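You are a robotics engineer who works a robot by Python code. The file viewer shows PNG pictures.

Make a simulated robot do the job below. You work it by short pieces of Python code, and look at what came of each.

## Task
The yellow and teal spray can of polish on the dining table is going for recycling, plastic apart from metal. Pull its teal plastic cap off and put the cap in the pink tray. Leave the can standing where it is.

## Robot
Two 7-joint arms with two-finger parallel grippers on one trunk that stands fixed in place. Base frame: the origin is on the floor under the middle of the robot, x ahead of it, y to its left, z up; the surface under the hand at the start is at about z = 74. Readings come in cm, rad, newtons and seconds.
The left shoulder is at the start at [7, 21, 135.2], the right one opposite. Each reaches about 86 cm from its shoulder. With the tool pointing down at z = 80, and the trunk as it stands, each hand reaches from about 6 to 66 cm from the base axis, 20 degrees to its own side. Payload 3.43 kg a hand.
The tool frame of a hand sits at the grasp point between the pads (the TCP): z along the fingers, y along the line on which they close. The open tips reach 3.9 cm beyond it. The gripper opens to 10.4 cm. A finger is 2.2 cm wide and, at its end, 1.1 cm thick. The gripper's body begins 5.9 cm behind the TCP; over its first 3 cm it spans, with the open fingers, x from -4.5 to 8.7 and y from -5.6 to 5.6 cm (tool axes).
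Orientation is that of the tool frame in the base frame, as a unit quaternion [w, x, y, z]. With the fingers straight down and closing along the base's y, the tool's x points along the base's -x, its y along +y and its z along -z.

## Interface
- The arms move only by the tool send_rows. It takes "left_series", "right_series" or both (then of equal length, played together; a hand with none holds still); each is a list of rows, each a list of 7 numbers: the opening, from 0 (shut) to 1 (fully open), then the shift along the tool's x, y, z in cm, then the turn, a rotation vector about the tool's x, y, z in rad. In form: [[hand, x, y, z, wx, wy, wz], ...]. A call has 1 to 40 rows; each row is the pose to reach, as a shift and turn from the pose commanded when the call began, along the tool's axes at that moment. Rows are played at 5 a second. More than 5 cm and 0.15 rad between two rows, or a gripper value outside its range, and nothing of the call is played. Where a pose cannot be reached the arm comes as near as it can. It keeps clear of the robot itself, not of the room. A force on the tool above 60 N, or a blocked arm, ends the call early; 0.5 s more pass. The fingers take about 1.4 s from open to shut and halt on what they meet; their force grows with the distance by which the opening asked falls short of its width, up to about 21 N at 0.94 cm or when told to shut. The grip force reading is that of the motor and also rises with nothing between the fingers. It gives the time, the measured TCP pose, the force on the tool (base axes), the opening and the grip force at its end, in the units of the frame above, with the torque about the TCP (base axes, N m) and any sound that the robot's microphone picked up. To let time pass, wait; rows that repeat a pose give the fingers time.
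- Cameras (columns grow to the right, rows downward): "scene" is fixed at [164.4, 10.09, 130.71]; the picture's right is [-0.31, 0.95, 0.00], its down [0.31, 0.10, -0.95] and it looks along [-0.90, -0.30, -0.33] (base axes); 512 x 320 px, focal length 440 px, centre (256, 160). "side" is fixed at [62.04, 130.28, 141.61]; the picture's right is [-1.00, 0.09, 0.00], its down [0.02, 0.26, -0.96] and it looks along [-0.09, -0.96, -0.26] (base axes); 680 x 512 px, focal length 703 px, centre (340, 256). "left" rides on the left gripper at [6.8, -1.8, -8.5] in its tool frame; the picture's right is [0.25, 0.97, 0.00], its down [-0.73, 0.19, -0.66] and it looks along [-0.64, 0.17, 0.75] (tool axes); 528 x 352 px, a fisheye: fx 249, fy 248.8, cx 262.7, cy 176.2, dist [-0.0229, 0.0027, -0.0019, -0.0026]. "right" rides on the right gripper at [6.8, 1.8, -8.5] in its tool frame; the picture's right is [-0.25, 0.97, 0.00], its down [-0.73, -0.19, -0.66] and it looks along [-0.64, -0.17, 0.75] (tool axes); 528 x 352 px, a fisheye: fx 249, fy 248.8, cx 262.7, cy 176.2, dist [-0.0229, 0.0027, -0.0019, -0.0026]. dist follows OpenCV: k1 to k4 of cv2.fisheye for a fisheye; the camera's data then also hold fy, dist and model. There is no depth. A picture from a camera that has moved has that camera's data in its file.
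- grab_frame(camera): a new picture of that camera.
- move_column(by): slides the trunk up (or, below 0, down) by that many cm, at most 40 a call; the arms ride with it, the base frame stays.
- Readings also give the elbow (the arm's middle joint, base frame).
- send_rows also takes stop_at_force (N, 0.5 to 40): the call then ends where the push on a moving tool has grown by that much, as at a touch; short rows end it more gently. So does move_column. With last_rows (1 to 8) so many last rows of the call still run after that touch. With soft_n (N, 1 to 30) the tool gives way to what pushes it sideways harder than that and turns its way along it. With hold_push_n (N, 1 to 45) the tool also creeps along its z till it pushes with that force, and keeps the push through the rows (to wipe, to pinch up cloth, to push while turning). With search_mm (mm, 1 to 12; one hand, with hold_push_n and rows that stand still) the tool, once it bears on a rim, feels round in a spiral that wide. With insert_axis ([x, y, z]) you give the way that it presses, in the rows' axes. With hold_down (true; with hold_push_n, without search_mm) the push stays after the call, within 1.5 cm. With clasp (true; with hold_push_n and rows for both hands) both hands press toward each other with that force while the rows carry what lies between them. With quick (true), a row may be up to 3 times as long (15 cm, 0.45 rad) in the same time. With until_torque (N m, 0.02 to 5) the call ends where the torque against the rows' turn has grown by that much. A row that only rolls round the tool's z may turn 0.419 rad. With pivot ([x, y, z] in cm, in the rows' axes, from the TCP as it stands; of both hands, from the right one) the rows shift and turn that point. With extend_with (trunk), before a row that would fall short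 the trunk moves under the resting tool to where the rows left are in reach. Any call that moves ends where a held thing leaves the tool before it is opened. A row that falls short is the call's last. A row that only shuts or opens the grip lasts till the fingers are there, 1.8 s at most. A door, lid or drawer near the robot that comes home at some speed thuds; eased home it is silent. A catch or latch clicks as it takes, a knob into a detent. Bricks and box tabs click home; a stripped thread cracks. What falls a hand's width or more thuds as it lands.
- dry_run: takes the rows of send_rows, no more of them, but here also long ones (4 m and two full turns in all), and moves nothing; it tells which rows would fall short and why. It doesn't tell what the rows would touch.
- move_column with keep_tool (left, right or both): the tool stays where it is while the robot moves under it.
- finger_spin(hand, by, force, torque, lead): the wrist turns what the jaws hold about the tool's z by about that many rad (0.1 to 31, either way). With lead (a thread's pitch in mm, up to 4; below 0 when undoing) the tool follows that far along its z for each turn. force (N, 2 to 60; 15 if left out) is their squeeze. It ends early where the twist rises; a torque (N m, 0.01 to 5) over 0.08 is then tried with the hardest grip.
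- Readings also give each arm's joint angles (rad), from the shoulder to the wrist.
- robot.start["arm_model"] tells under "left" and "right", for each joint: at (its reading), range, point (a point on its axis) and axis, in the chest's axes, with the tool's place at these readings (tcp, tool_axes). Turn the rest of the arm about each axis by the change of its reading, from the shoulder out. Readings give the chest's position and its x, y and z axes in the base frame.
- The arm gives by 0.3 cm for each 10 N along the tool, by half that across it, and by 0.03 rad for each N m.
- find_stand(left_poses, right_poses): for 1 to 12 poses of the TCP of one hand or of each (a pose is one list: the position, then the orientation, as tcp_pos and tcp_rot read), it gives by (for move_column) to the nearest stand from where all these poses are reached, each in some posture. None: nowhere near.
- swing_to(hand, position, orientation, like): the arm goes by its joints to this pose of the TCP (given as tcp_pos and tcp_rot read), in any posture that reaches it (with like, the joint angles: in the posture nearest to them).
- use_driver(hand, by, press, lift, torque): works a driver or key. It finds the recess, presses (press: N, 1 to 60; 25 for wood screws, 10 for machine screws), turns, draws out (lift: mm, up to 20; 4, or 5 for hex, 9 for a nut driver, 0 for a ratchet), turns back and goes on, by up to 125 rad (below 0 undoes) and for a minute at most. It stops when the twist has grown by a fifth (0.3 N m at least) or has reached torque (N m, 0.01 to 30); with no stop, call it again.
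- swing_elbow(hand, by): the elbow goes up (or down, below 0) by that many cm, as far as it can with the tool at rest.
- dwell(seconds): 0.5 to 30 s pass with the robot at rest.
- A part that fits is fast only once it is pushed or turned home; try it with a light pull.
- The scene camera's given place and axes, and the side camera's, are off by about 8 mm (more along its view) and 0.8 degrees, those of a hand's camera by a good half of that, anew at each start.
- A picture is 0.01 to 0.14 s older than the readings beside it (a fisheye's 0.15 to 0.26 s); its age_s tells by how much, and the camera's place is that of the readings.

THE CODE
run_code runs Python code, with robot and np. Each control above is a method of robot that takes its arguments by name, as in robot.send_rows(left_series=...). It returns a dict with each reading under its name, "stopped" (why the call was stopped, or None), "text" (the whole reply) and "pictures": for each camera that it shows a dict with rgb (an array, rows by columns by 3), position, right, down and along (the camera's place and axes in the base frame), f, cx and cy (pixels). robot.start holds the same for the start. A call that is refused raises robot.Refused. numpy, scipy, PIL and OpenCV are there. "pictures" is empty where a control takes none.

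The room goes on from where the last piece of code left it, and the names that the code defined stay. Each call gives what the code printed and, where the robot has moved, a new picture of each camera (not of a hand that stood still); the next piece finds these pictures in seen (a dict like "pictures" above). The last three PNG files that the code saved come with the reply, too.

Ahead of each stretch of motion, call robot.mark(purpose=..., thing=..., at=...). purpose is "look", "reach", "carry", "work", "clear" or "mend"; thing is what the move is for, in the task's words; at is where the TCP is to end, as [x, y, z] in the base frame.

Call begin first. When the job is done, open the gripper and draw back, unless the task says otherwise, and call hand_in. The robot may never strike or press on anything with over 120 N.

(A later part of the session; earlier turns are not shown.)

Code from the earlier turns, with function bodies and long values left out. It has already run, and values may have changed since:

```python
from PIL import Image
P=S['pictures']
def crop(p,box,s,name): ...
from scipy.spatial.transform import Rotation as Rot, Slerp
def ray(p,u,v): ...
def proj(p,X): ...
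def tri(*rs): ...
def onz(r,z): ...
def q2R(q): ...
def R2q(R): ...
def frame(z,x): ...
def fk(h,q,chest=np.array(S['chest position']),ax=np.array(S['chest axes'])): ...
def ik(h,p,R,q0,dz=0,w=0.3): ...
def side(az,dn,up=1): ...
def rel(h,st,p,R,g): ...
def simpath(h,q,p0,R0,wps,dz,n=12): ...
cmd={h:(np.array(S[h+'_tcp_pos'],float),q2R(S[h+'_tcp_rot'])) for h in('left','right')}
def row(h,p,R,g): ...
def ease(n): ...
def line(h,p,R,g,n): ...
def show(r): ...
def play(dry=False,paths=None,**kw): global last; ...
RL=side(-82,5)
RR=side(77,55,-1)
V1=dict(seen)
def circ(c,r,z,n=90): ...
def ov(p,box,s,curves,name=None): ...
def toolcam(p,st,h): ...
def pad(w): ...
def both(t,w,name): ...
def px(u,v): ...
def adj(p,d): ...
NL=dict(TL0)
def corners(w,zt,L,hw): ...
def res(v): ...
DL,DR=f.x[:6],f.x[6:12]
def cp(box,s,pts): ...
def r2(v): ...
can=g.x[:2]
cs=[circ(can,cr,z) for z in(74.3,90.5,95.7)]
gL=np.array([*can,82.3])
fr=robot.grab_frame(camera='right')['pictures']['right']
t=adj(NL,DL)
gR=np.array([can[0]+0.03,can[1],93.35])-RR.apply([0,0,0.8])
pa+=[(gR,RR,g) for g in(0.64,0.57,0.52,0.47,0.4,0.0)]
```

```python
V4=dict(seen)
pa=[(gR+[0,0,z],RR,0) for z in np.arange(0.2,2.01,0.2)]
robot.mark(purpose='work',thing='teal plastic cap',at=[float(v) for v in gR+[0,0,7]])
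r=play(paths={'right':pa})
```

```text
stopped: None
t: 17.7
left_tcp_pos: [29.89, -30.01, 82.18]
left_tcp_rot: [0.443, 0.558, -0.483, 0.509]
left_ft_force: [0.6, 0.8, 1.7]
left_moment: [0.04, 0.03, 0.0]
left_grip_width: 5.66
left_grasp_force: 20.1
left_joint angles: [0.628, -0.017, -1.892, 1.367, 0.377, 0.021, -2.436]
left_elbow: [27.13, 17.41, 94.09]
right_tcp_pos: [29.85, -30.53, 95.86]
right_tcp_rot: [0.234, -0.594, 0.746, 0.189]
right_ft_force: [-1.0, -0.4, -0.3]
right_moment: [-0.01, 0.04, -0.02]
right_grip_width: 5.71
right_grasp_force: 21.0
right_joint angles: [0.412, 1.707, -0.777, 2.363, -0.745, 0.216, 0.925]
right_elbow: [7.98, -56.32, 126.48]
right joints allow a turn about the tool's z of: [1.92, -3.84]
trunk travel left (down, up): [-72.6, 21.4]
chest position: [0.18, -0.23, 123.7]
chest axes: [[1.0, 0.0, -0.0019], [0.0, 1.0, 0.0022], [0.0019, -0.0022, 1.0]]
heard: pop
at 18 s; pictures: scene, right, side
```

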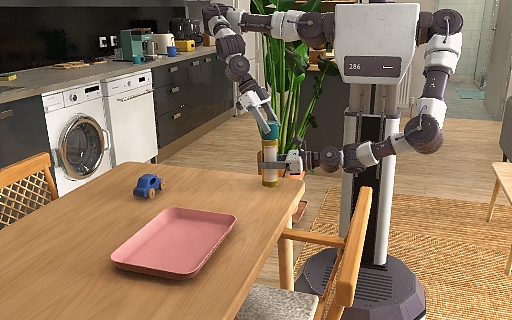

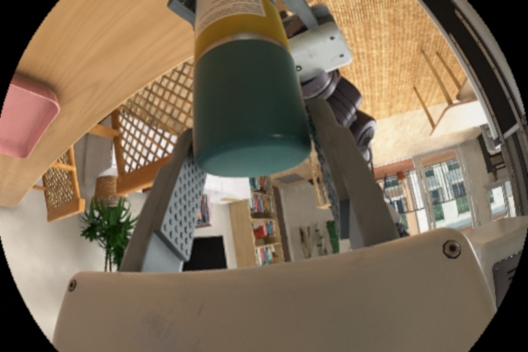

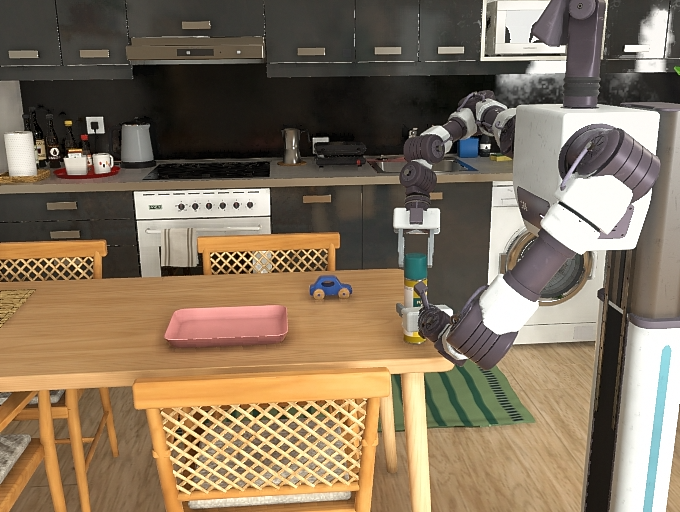

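```python
V5=dict(seen);V5['left']=robot.grab_frame(camera='left')['pictures']['left']
def pair(a,b,box,s,name,cv=[]):
    A=ov(a,box,s,cv);B=ov(b,box,s,cv);im=Image.new('RGB',(A.width*2,A.height));im.paste(A,(0,0));im.paste(B,(A.width,0));im.save(name)
pair(adj(V4['right'],DR),adj(V5['right'],DR),(160,0,350,230),4,'a.png',cs)
pair(V4['left'],V5['left'],(170,0,460,290),3,'b.png')
pair(V4['side'],V5['side'],(385,230,450,355),8,'c.png')
```

```text
at 18 s; pictures: a.png, b.png, c.png
```

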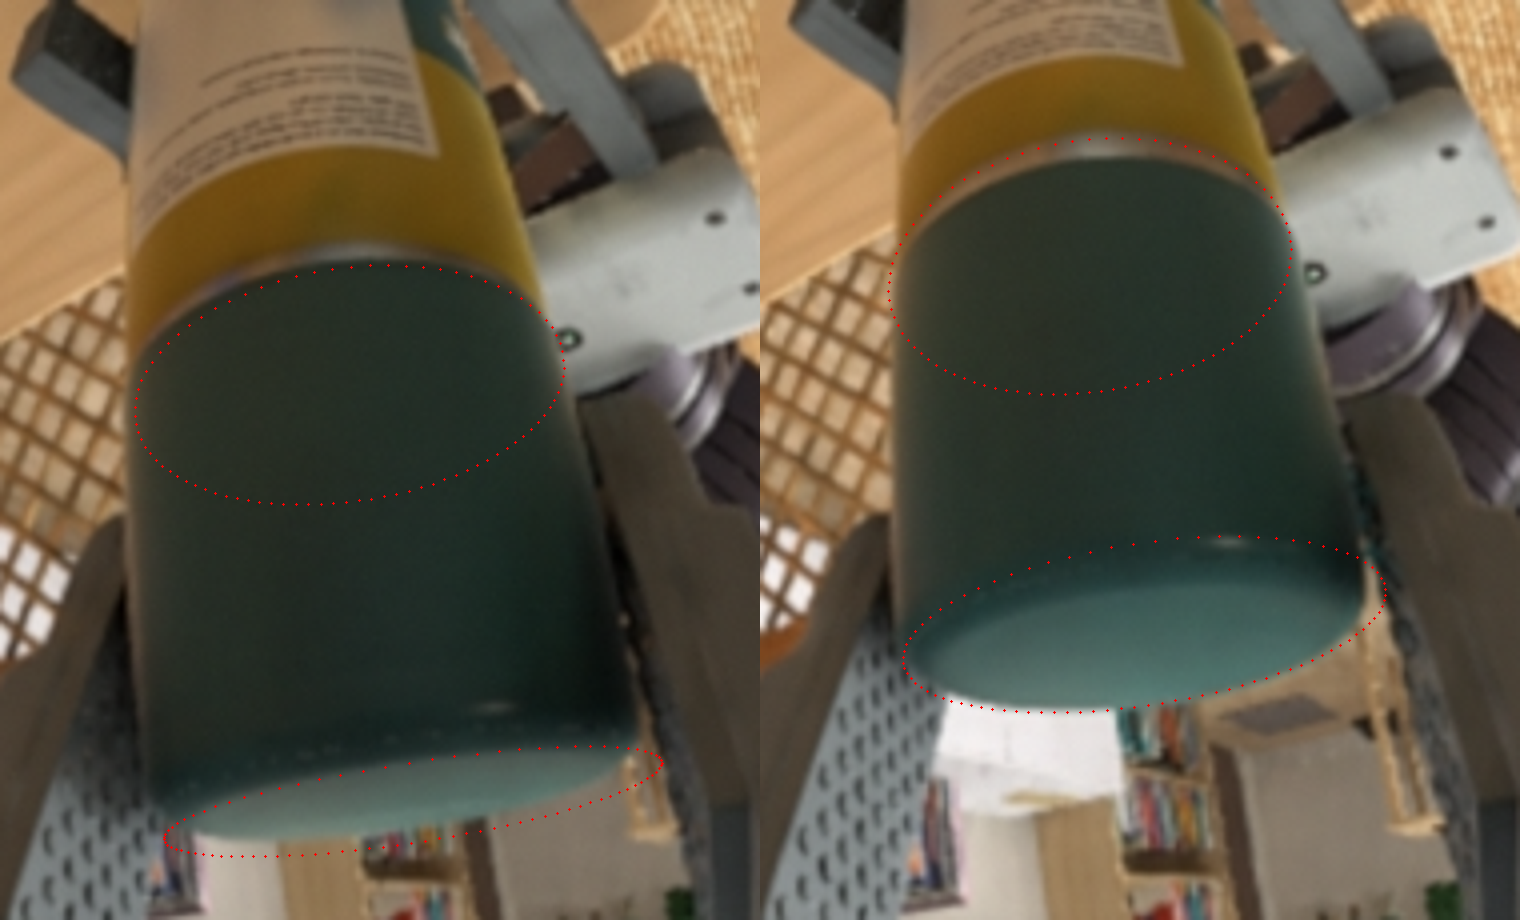

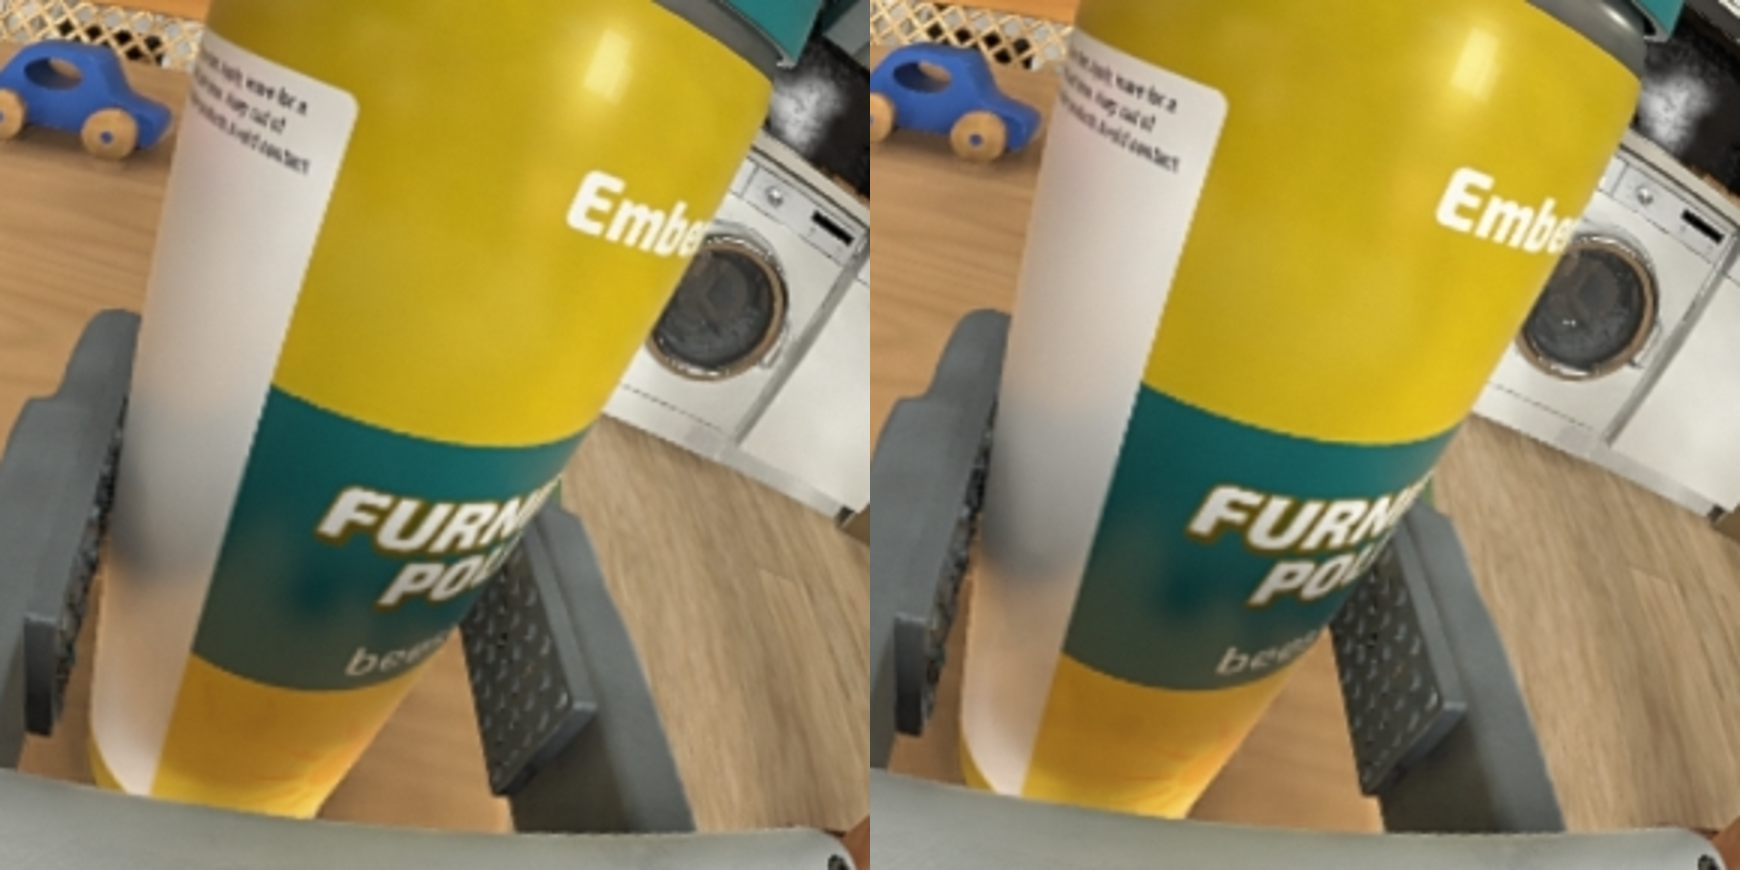

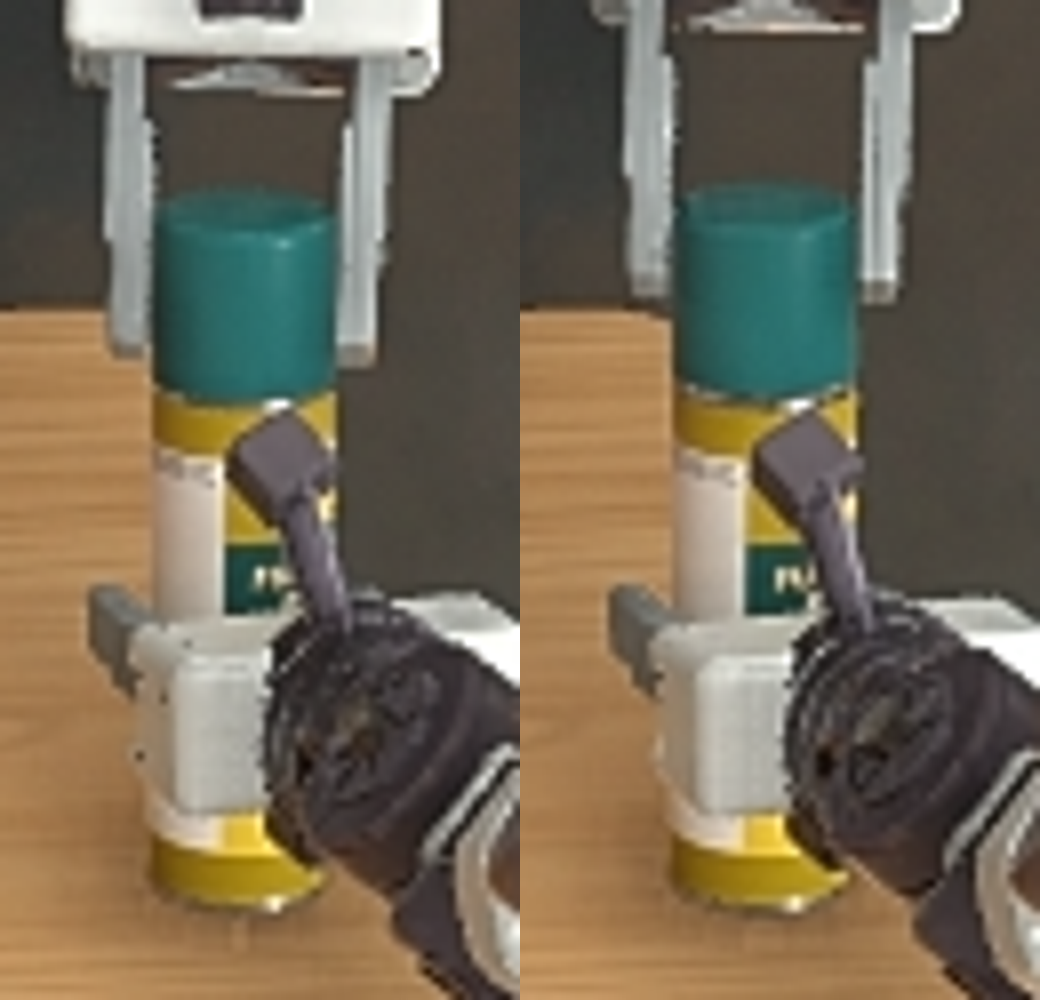

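```python
pa=[(gR+[0,0,z],RR,0) for z in (2.25,2.6,3.1,3.8,4.7,5.7,6.7,7.6,8.2,8.5)]
print(play(True,{'right':pa}))
robot.mark(purpose='work',thing='teal plastic cap',at=[float(v) for v in gR+[0,0,8.5]])
r=play(paths={'right':pa})
```

```text
every row is in reach
stopped: None
t: 20.0
left_tcp_pos: [29.87, -30.01, 82.18]
left_tcp_rot: [0.443, 0.557, -0.484, 0.509]
left_ft_force: [-0.1, 0.8, 2.2]
left_moment: [-0.01, -0.01, 0.0]
left_grip_width: 5.66
left_grasp_force: 20.7
left_joint angles: [0.628, -0.017, -1.894, 1.367, 0.379, 0.021, -2.438]
left_elbow: [27.06, 17.77, 93.76]
right_tcp_pos: [29.97, -30.51, 102.65]
right_tcp_rot: [0.233, -0.594, 0.746, 0.189]
right_ft_force: [0.4, -0.7, 0.5]
right_moment: [0.02, -0.01, -0.02]
right_grip_width: 5.71
right_grasp_force: 20.3
right_joint angles: [0.496, 1.812, -0.635, 2.426, -0.803, 0.375, 1.072]
right_elbow: [6.09, -55.69, 130.22]
right joints allow a turn about the tool's z of: [1.92, -4.014]
trunk travel left (down, up): [-72.6, 21.4]
chest position: [0.18, -0.22, 123.7]
chest axes: [[1.0, 0.0, -0.0019], [0.0, 1.0, 0.0022], [0.0019, -0.0022, 1.0]]
at 20 s; pictures: scene, right, side
```

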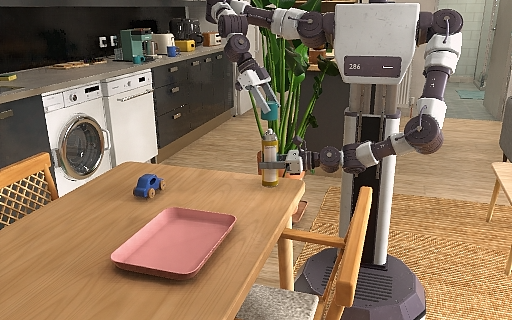

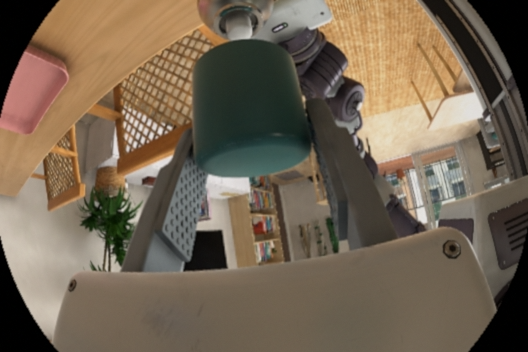

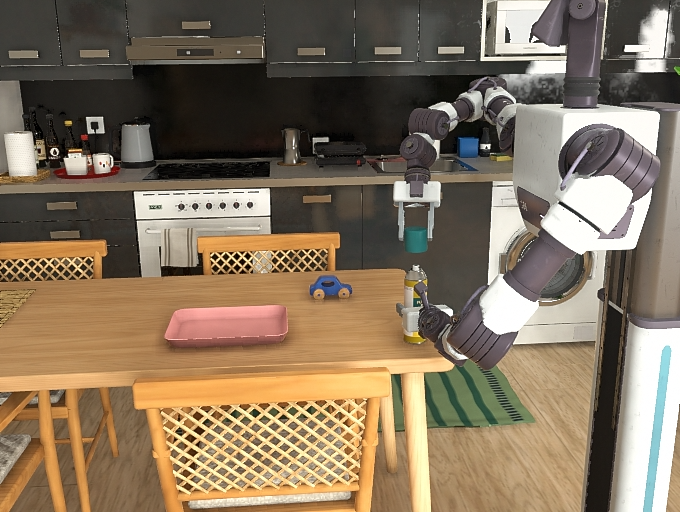

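```python
V6=dict(seen)
def rect(x0,x1,y0,y1,z):
    s=np.linspace(0,1,30)[:,None];c=np.array([[x0,y0,z],[x1,y0,z],[x1,y1,z],[x0,y1,z],[x0,y0,z]])
    return np.concatenate([c[i]*(1-s)+c[i+1]*s for i in range(4)])
tr=[rect(60.5,91,-51,-29,77.5),circ([71,-40.5],2.8,74.7)]
ov(adj(P['right'],DR),(225,140,365,265),6,tr,'a.png')
ov(adj(V1['left'],DL),(0,50,140,160),6,tr,'b.png')
R2=side(12,55,-1)
tT=np.array([70.5,-40.6,88.])
p0=cmd['right'][0];sl=Slerp([0,1],Rot.concatenate([RR,R2]));c1=np.array([62,-40,103.])
carry=[((1-s)**2*p0+2*s*(1-s)*c1+s*s*tT,sl(min(s,1)),0) for s in ease(20)]
print(play(True,{'right':carry+[(tT-[0,0,z],R2,0) for z in(3,6,9)]}))
print(max(np.linalg.norm(carry[i+1][0]-carry[i][0]) for i in range(19)))
```

```text
every row is in reach
3.4992487761284816
at 20 s; pictures: scene, side, a.png, b.png
```

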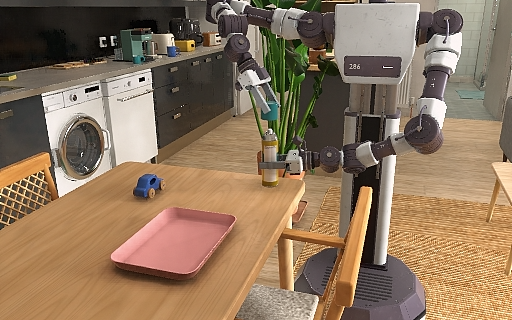

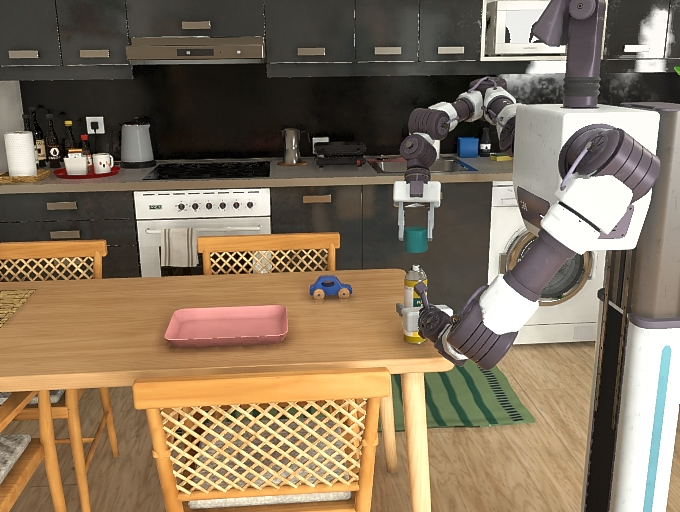

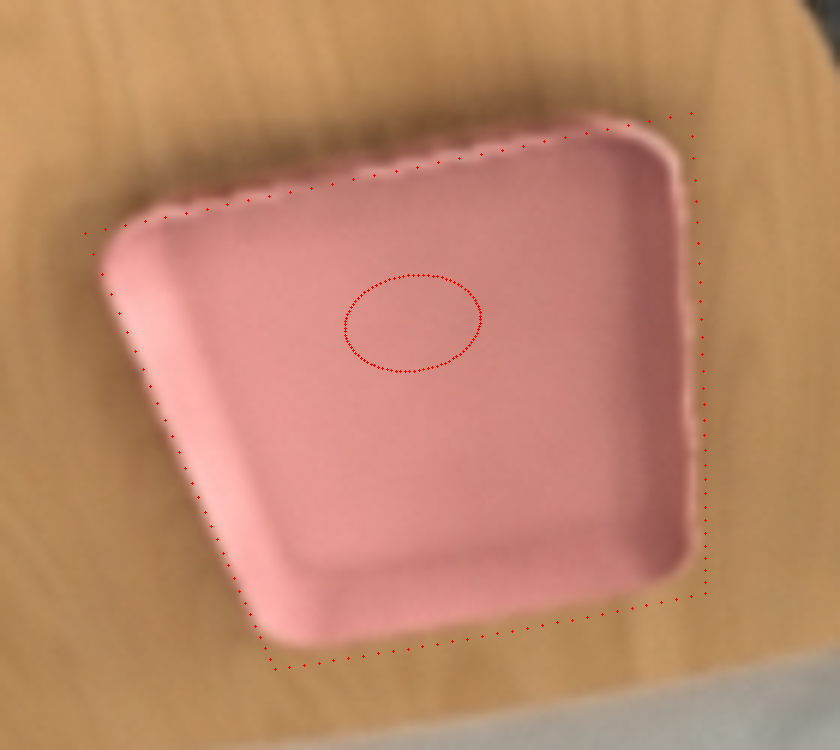

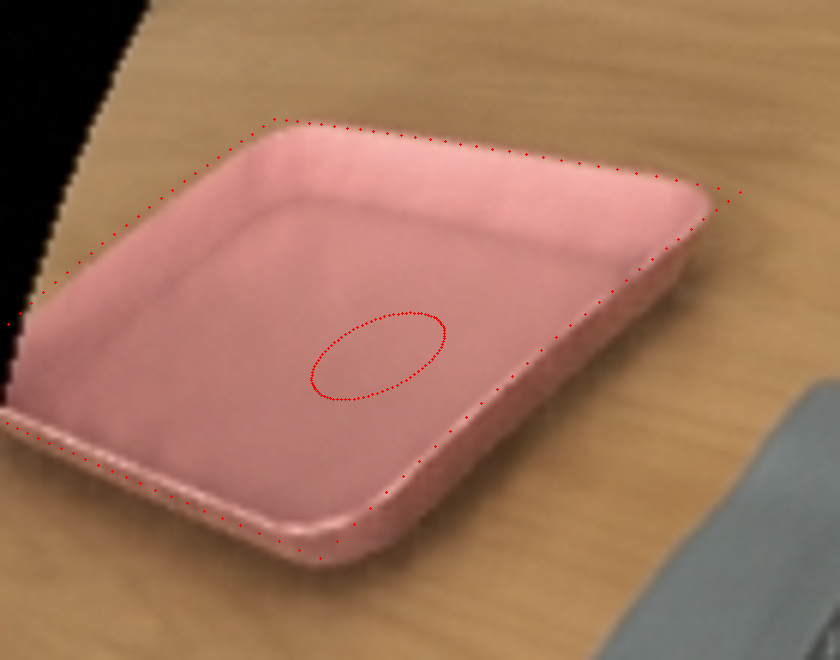

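```python
tT=np.array([70.5,-40.6,84.5]);c1=np.array([66,-40,104.])
carry=[((1-s)**2*p0+2*s*(1-s)*c1+s*s*tT,sl(min(s,1)),0) for s in ease(21)]
tx=play(True,{'right':carry+[(tT-[0,0,z],R2,0) for z in(3,6)]});print(tx)
if 'short' not in tx:
    robot.mark(purpose='carry',thing='teal plastic cap',at=[70.5,-40.6,79.9])
    r=play(paths={'right':carry})
```

```text
every row is in reach
stopped: None
t: 24.7
left_tcp_pos: [29.88, -30.01, 82.17]
left_tcp_rot: [0.443, 0.557, -0.484, 0.51]
left_ft_force: [-1.3, -0.1, 1.3]
left_moment: [-0.1, -0.04, 0.0]
left_grip_width: 5.66
left_grasp_force: 20.8
left_joint angles: [0.627, -0.017, -1.895, 1.368, 0.38, 0.019, -2.442]
left_elbow: [27.06, 17.77, 93.76]
right_tcp_pos: [70.7, -40.58, 84.55]
right_tcp_rot: [0.299, -0.099, 0.948, 0.031]
right_ft_force: [-0.6, -0.2, 0.7]
right_moment: [0.01, 0.02, 0.01]
right_grip_width: 5.71
right_grasp_force: 21.0
right_joint angles: [1.066, 0.712, -1.052, 0.791, -0.817, -0.169, 1.141]
right_elbow: [32.84, -42.14, 110.68]
right joints allow a turn about the tool's z of: [6.109, -5.061]
trunk travel left (down, up): [-72.6, 21.4]
chest position: [0.37, -0.27, 123.76]
chest axes: [[1.0, 0.0, -0.0035], [0.0, 1.0, 0.0021], [0.0035, -0.0021, 1.0]]
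at 25 s; pictures: scene, right, side
```

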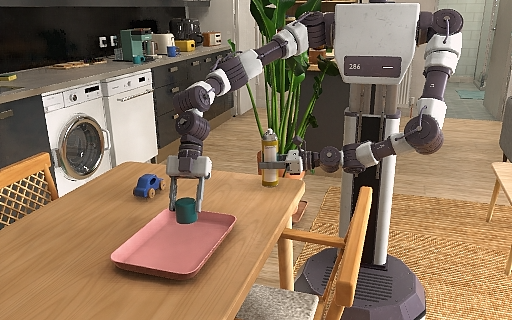

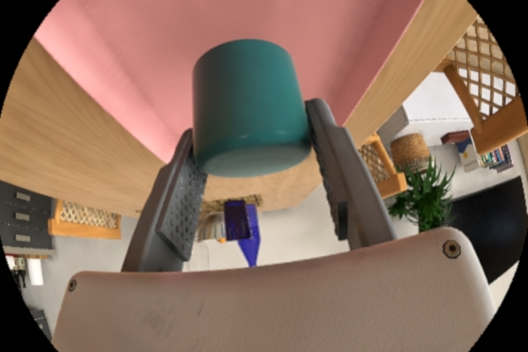

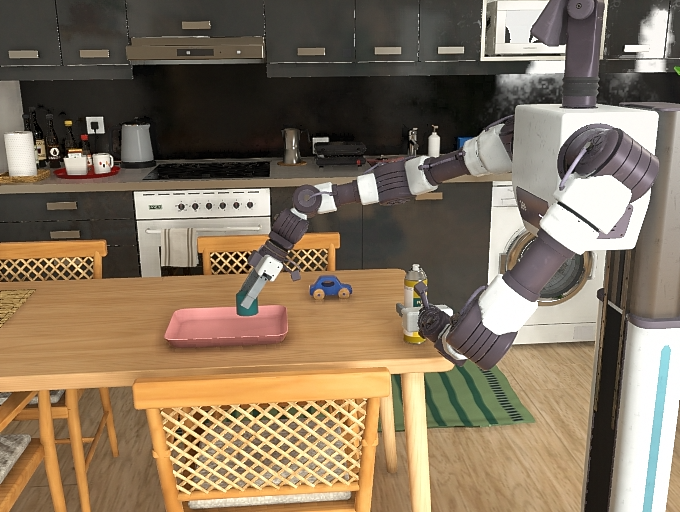

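```python
pa=[(np.array([70.5,-40.6,z]),R2,0) for z in(83.5,82.5,81.5,81.0,80.6,80.3,80.05,79.8,79.6,79.4,79.2,79.0)]
robot.mark(purpose='carry',thing='teal plastic cap',at=[70.5,-40.6,79.8])
r=play(paths={'right':pa},stop_at_force=3.5)
```

```text
stopped: stopped in row 10 (right hand): the force on the tool changed by as much as was asked; the commanded pose now lies on the row's line, as far along as the tool got
t: 27.9
left_tcp_pos: [29.88, -30.01, 82.17]
left_tcp_rot: [0.444, 0.556, -0.484, 0.509]
left_ft_force: [-0.5, 0.2, 1.0]
left_moment: [-0.02, 0.02, 0.02]
left_grip_width: 5.66
left_grasp_force: 20.5
left_joint angles: [0.627, -0.017, -1.895, 1.368, 0.38, 0.019, -2.442]
left_elbow: [26.85, 17.44, 93.86]
right_tcp_pos: [70.58, -40.55, 79.72]
right_tcp_rot: [0.299, -0.1, 0.948, 0.032]
right_ft_force: [0.3, 0.2, 1.2]
right_moment: [0.01, -0.03, 0.02]
right_grip_width: 5.71
right_grasp_force: 20.4
right_joint angles: [1.04, 0.616, -1.084, 0.572, -0.723, -0.068, 1.037]
right_elbow: [33.98, -39.3, 109.05]
right joints allow a turn about the tool's z of: [5.934, -5.061]
trunk travel left (down, up): [-72.7, 21.3]
chest position: [0.37, -0.24, 123.75]
chest axes: [[1.0, 0.0001, -0.0035], [-0.0001, 1.0, 0.0018], [0.0035, -0.0018, 1.0]]
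stopped in row 10 (right hand): the force on the tool changed by as much as was asked; the commanded pose now lies on the row's line, as far along as the tool got
at 28 s; pictures: scene, right, side
```

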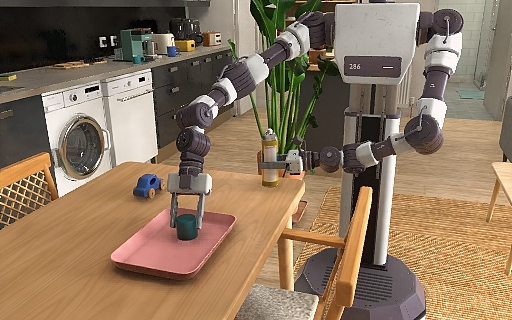

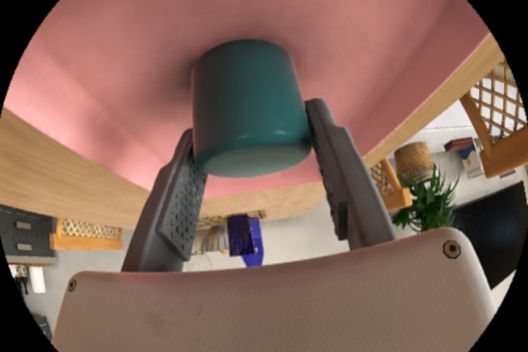

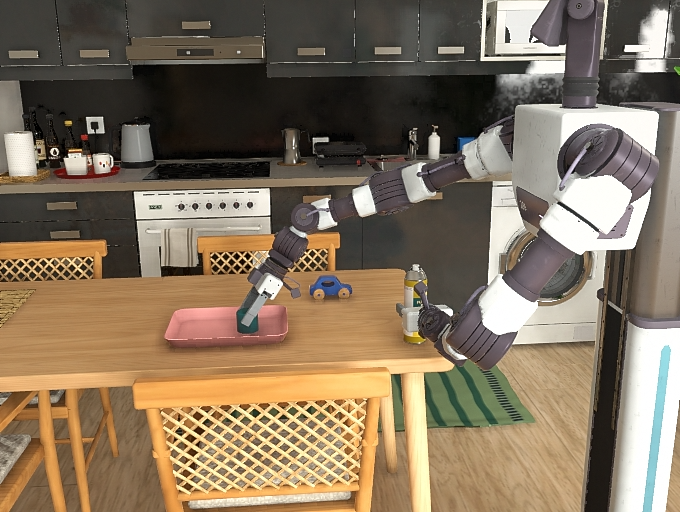

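```python
pa={}
for h,back in(('left',15),('right',15)):
    p,R=cmd[h]
    e=p-R.apply([0,0,back])+([0,0,1.5] if h=='left' else [0,0,1])
    pa[h]=[(p,R,0.62),(p,R,0.8)]+[(p*(1-s)+e*s,R,min(1,0.85+0.05*i)) for i,s in enumerate(ease(9))]
tx=play(True,pa);print(tx)
if 'short' not in tx:
    robot.mark(purpose='clear',thing='teal plastic cap and spray can',at=[float(v) for v in pa['right'][-1][0]])
    r=play(paths=pa)
```

```text
every row is in reach
stopped: None
t: 31.2
left_tcp_pos: [27.78, -15.39, 84.89]
left_tcp_rot: [0.444, 0.556, -0.483, 0.51]
left_ft_force: [0.0, -0.6, -0.5]
left_moment: [0.0, -0.02, -0.01]
left_grip_width: 10.35
left_grasp_force: 0.0
left_joint angles: [0.668, 0.401, -1.957, 1.847, 0.431, -0.003, -2.567]
left_elbow: [27.3, 32.37, 95.96]
right_tcp_pos: [62.27, -42.43, 92.95]
right_tcp_rot: [0.3, -0.099, 0.948, 0.03]
right_ft_force: [0.4, -0.1, -0.7]
right_moment: [-0.05, -0.01, -0.01]
right_grip_width: 10.41
right_grasp_force: 0.0
right_joint angles: [0.965, 1.04, -0.876, 1.412, -1.033, -0.3, 1.445]
right_elbow: [24.36, -50.3, 113.6]
left joints allow a turn about the tool's z of: [0.524, -5.934]
right joints allow a turn about the tool's z of: [1.745, -4.712]
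trunk travel left (down, up): [-72.7, 21.3]
chest position: [0.34, -0.23, 123.75]
chest axes: [[1.0, 0.0, -0.0033], [0.0, 1.0, 0.0017], [0.0033, -0.0017, 1.0]]
at 31 s; pictures: scene, right, left, side
```

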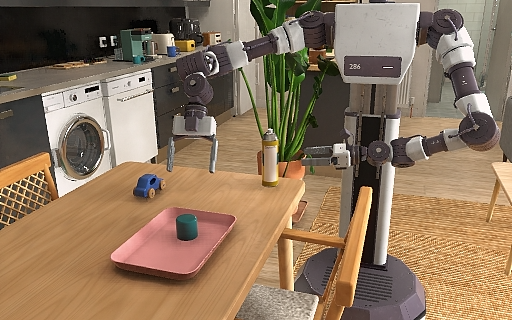

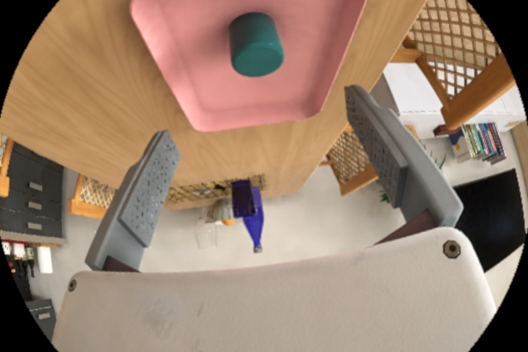

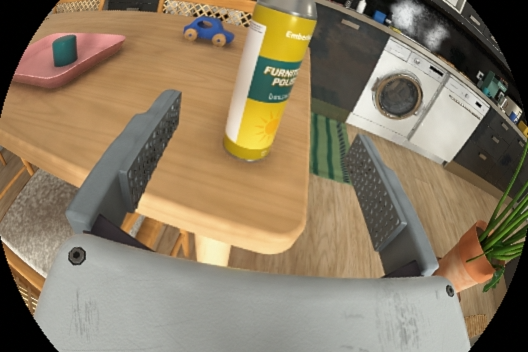

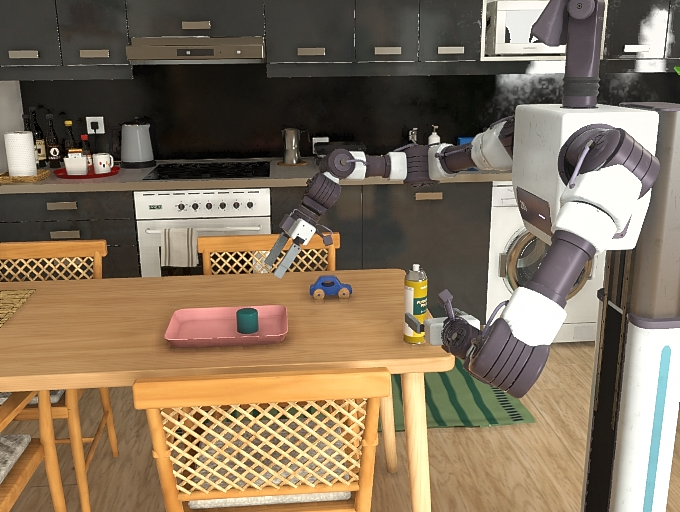

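```python
pair(P['scene'],seen['scene'],(100,110,310,290),4,'a.png')
ov(adj(seen['left'],DL),(180,0,350,200),5,cs[:2],'b.png')
```

```text
at 31 s; pictures: a.png, b.png
```

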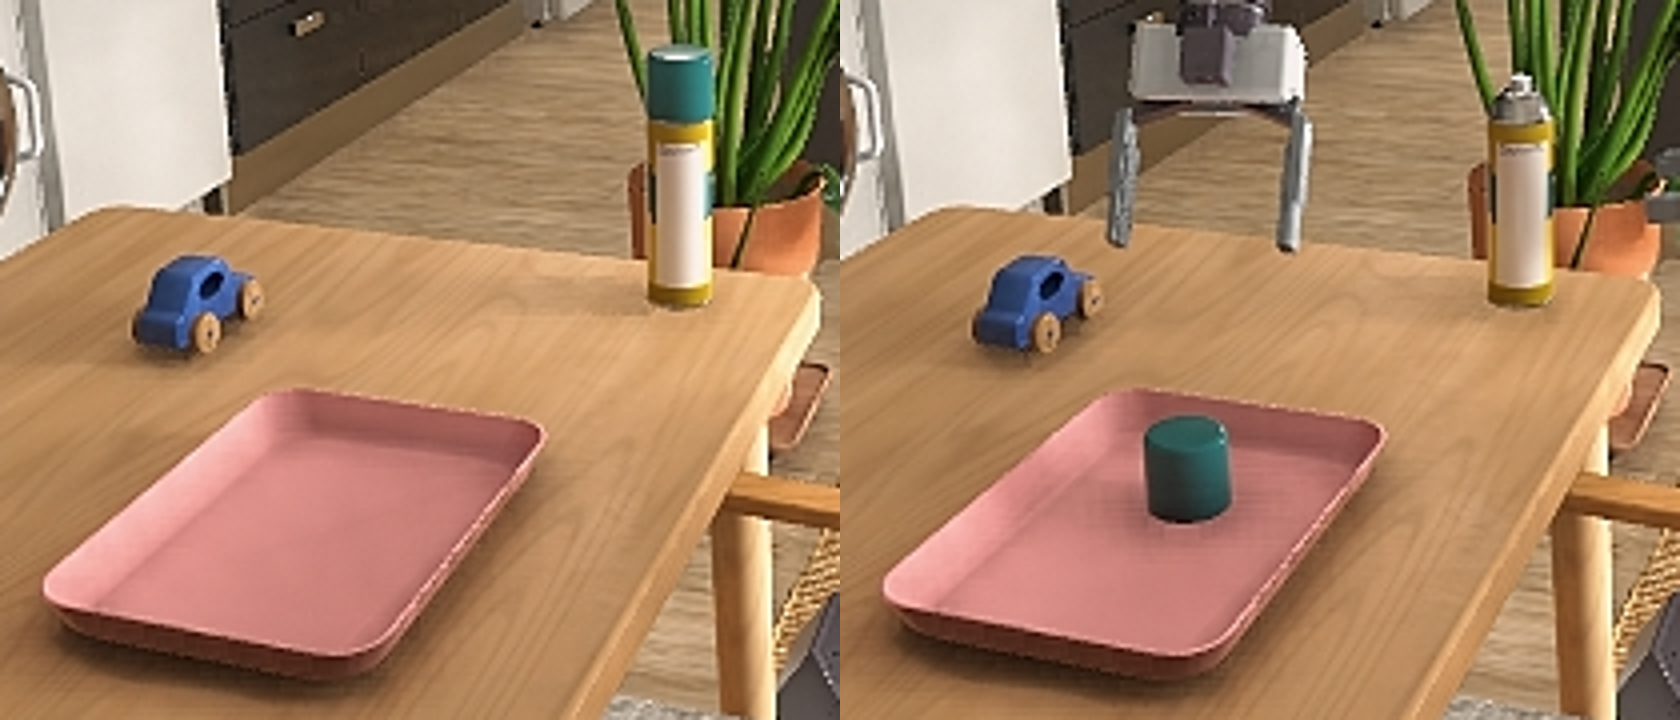

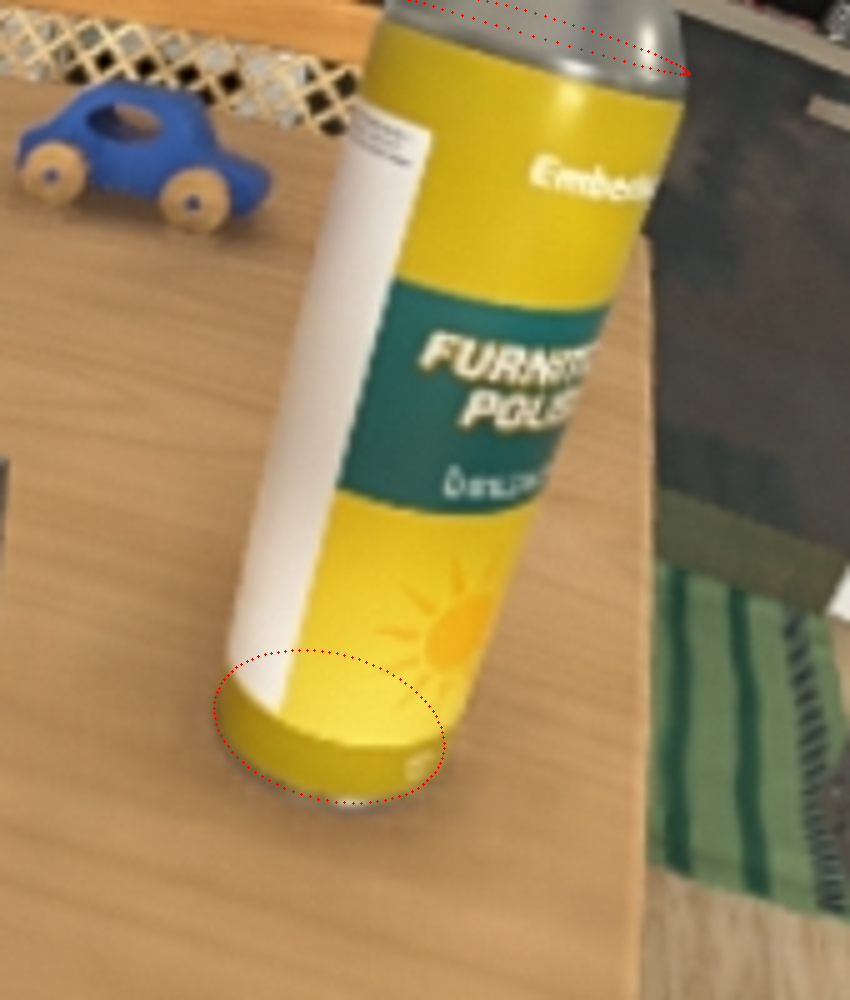

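Request:
hand_in()

```text
Handed in.
```

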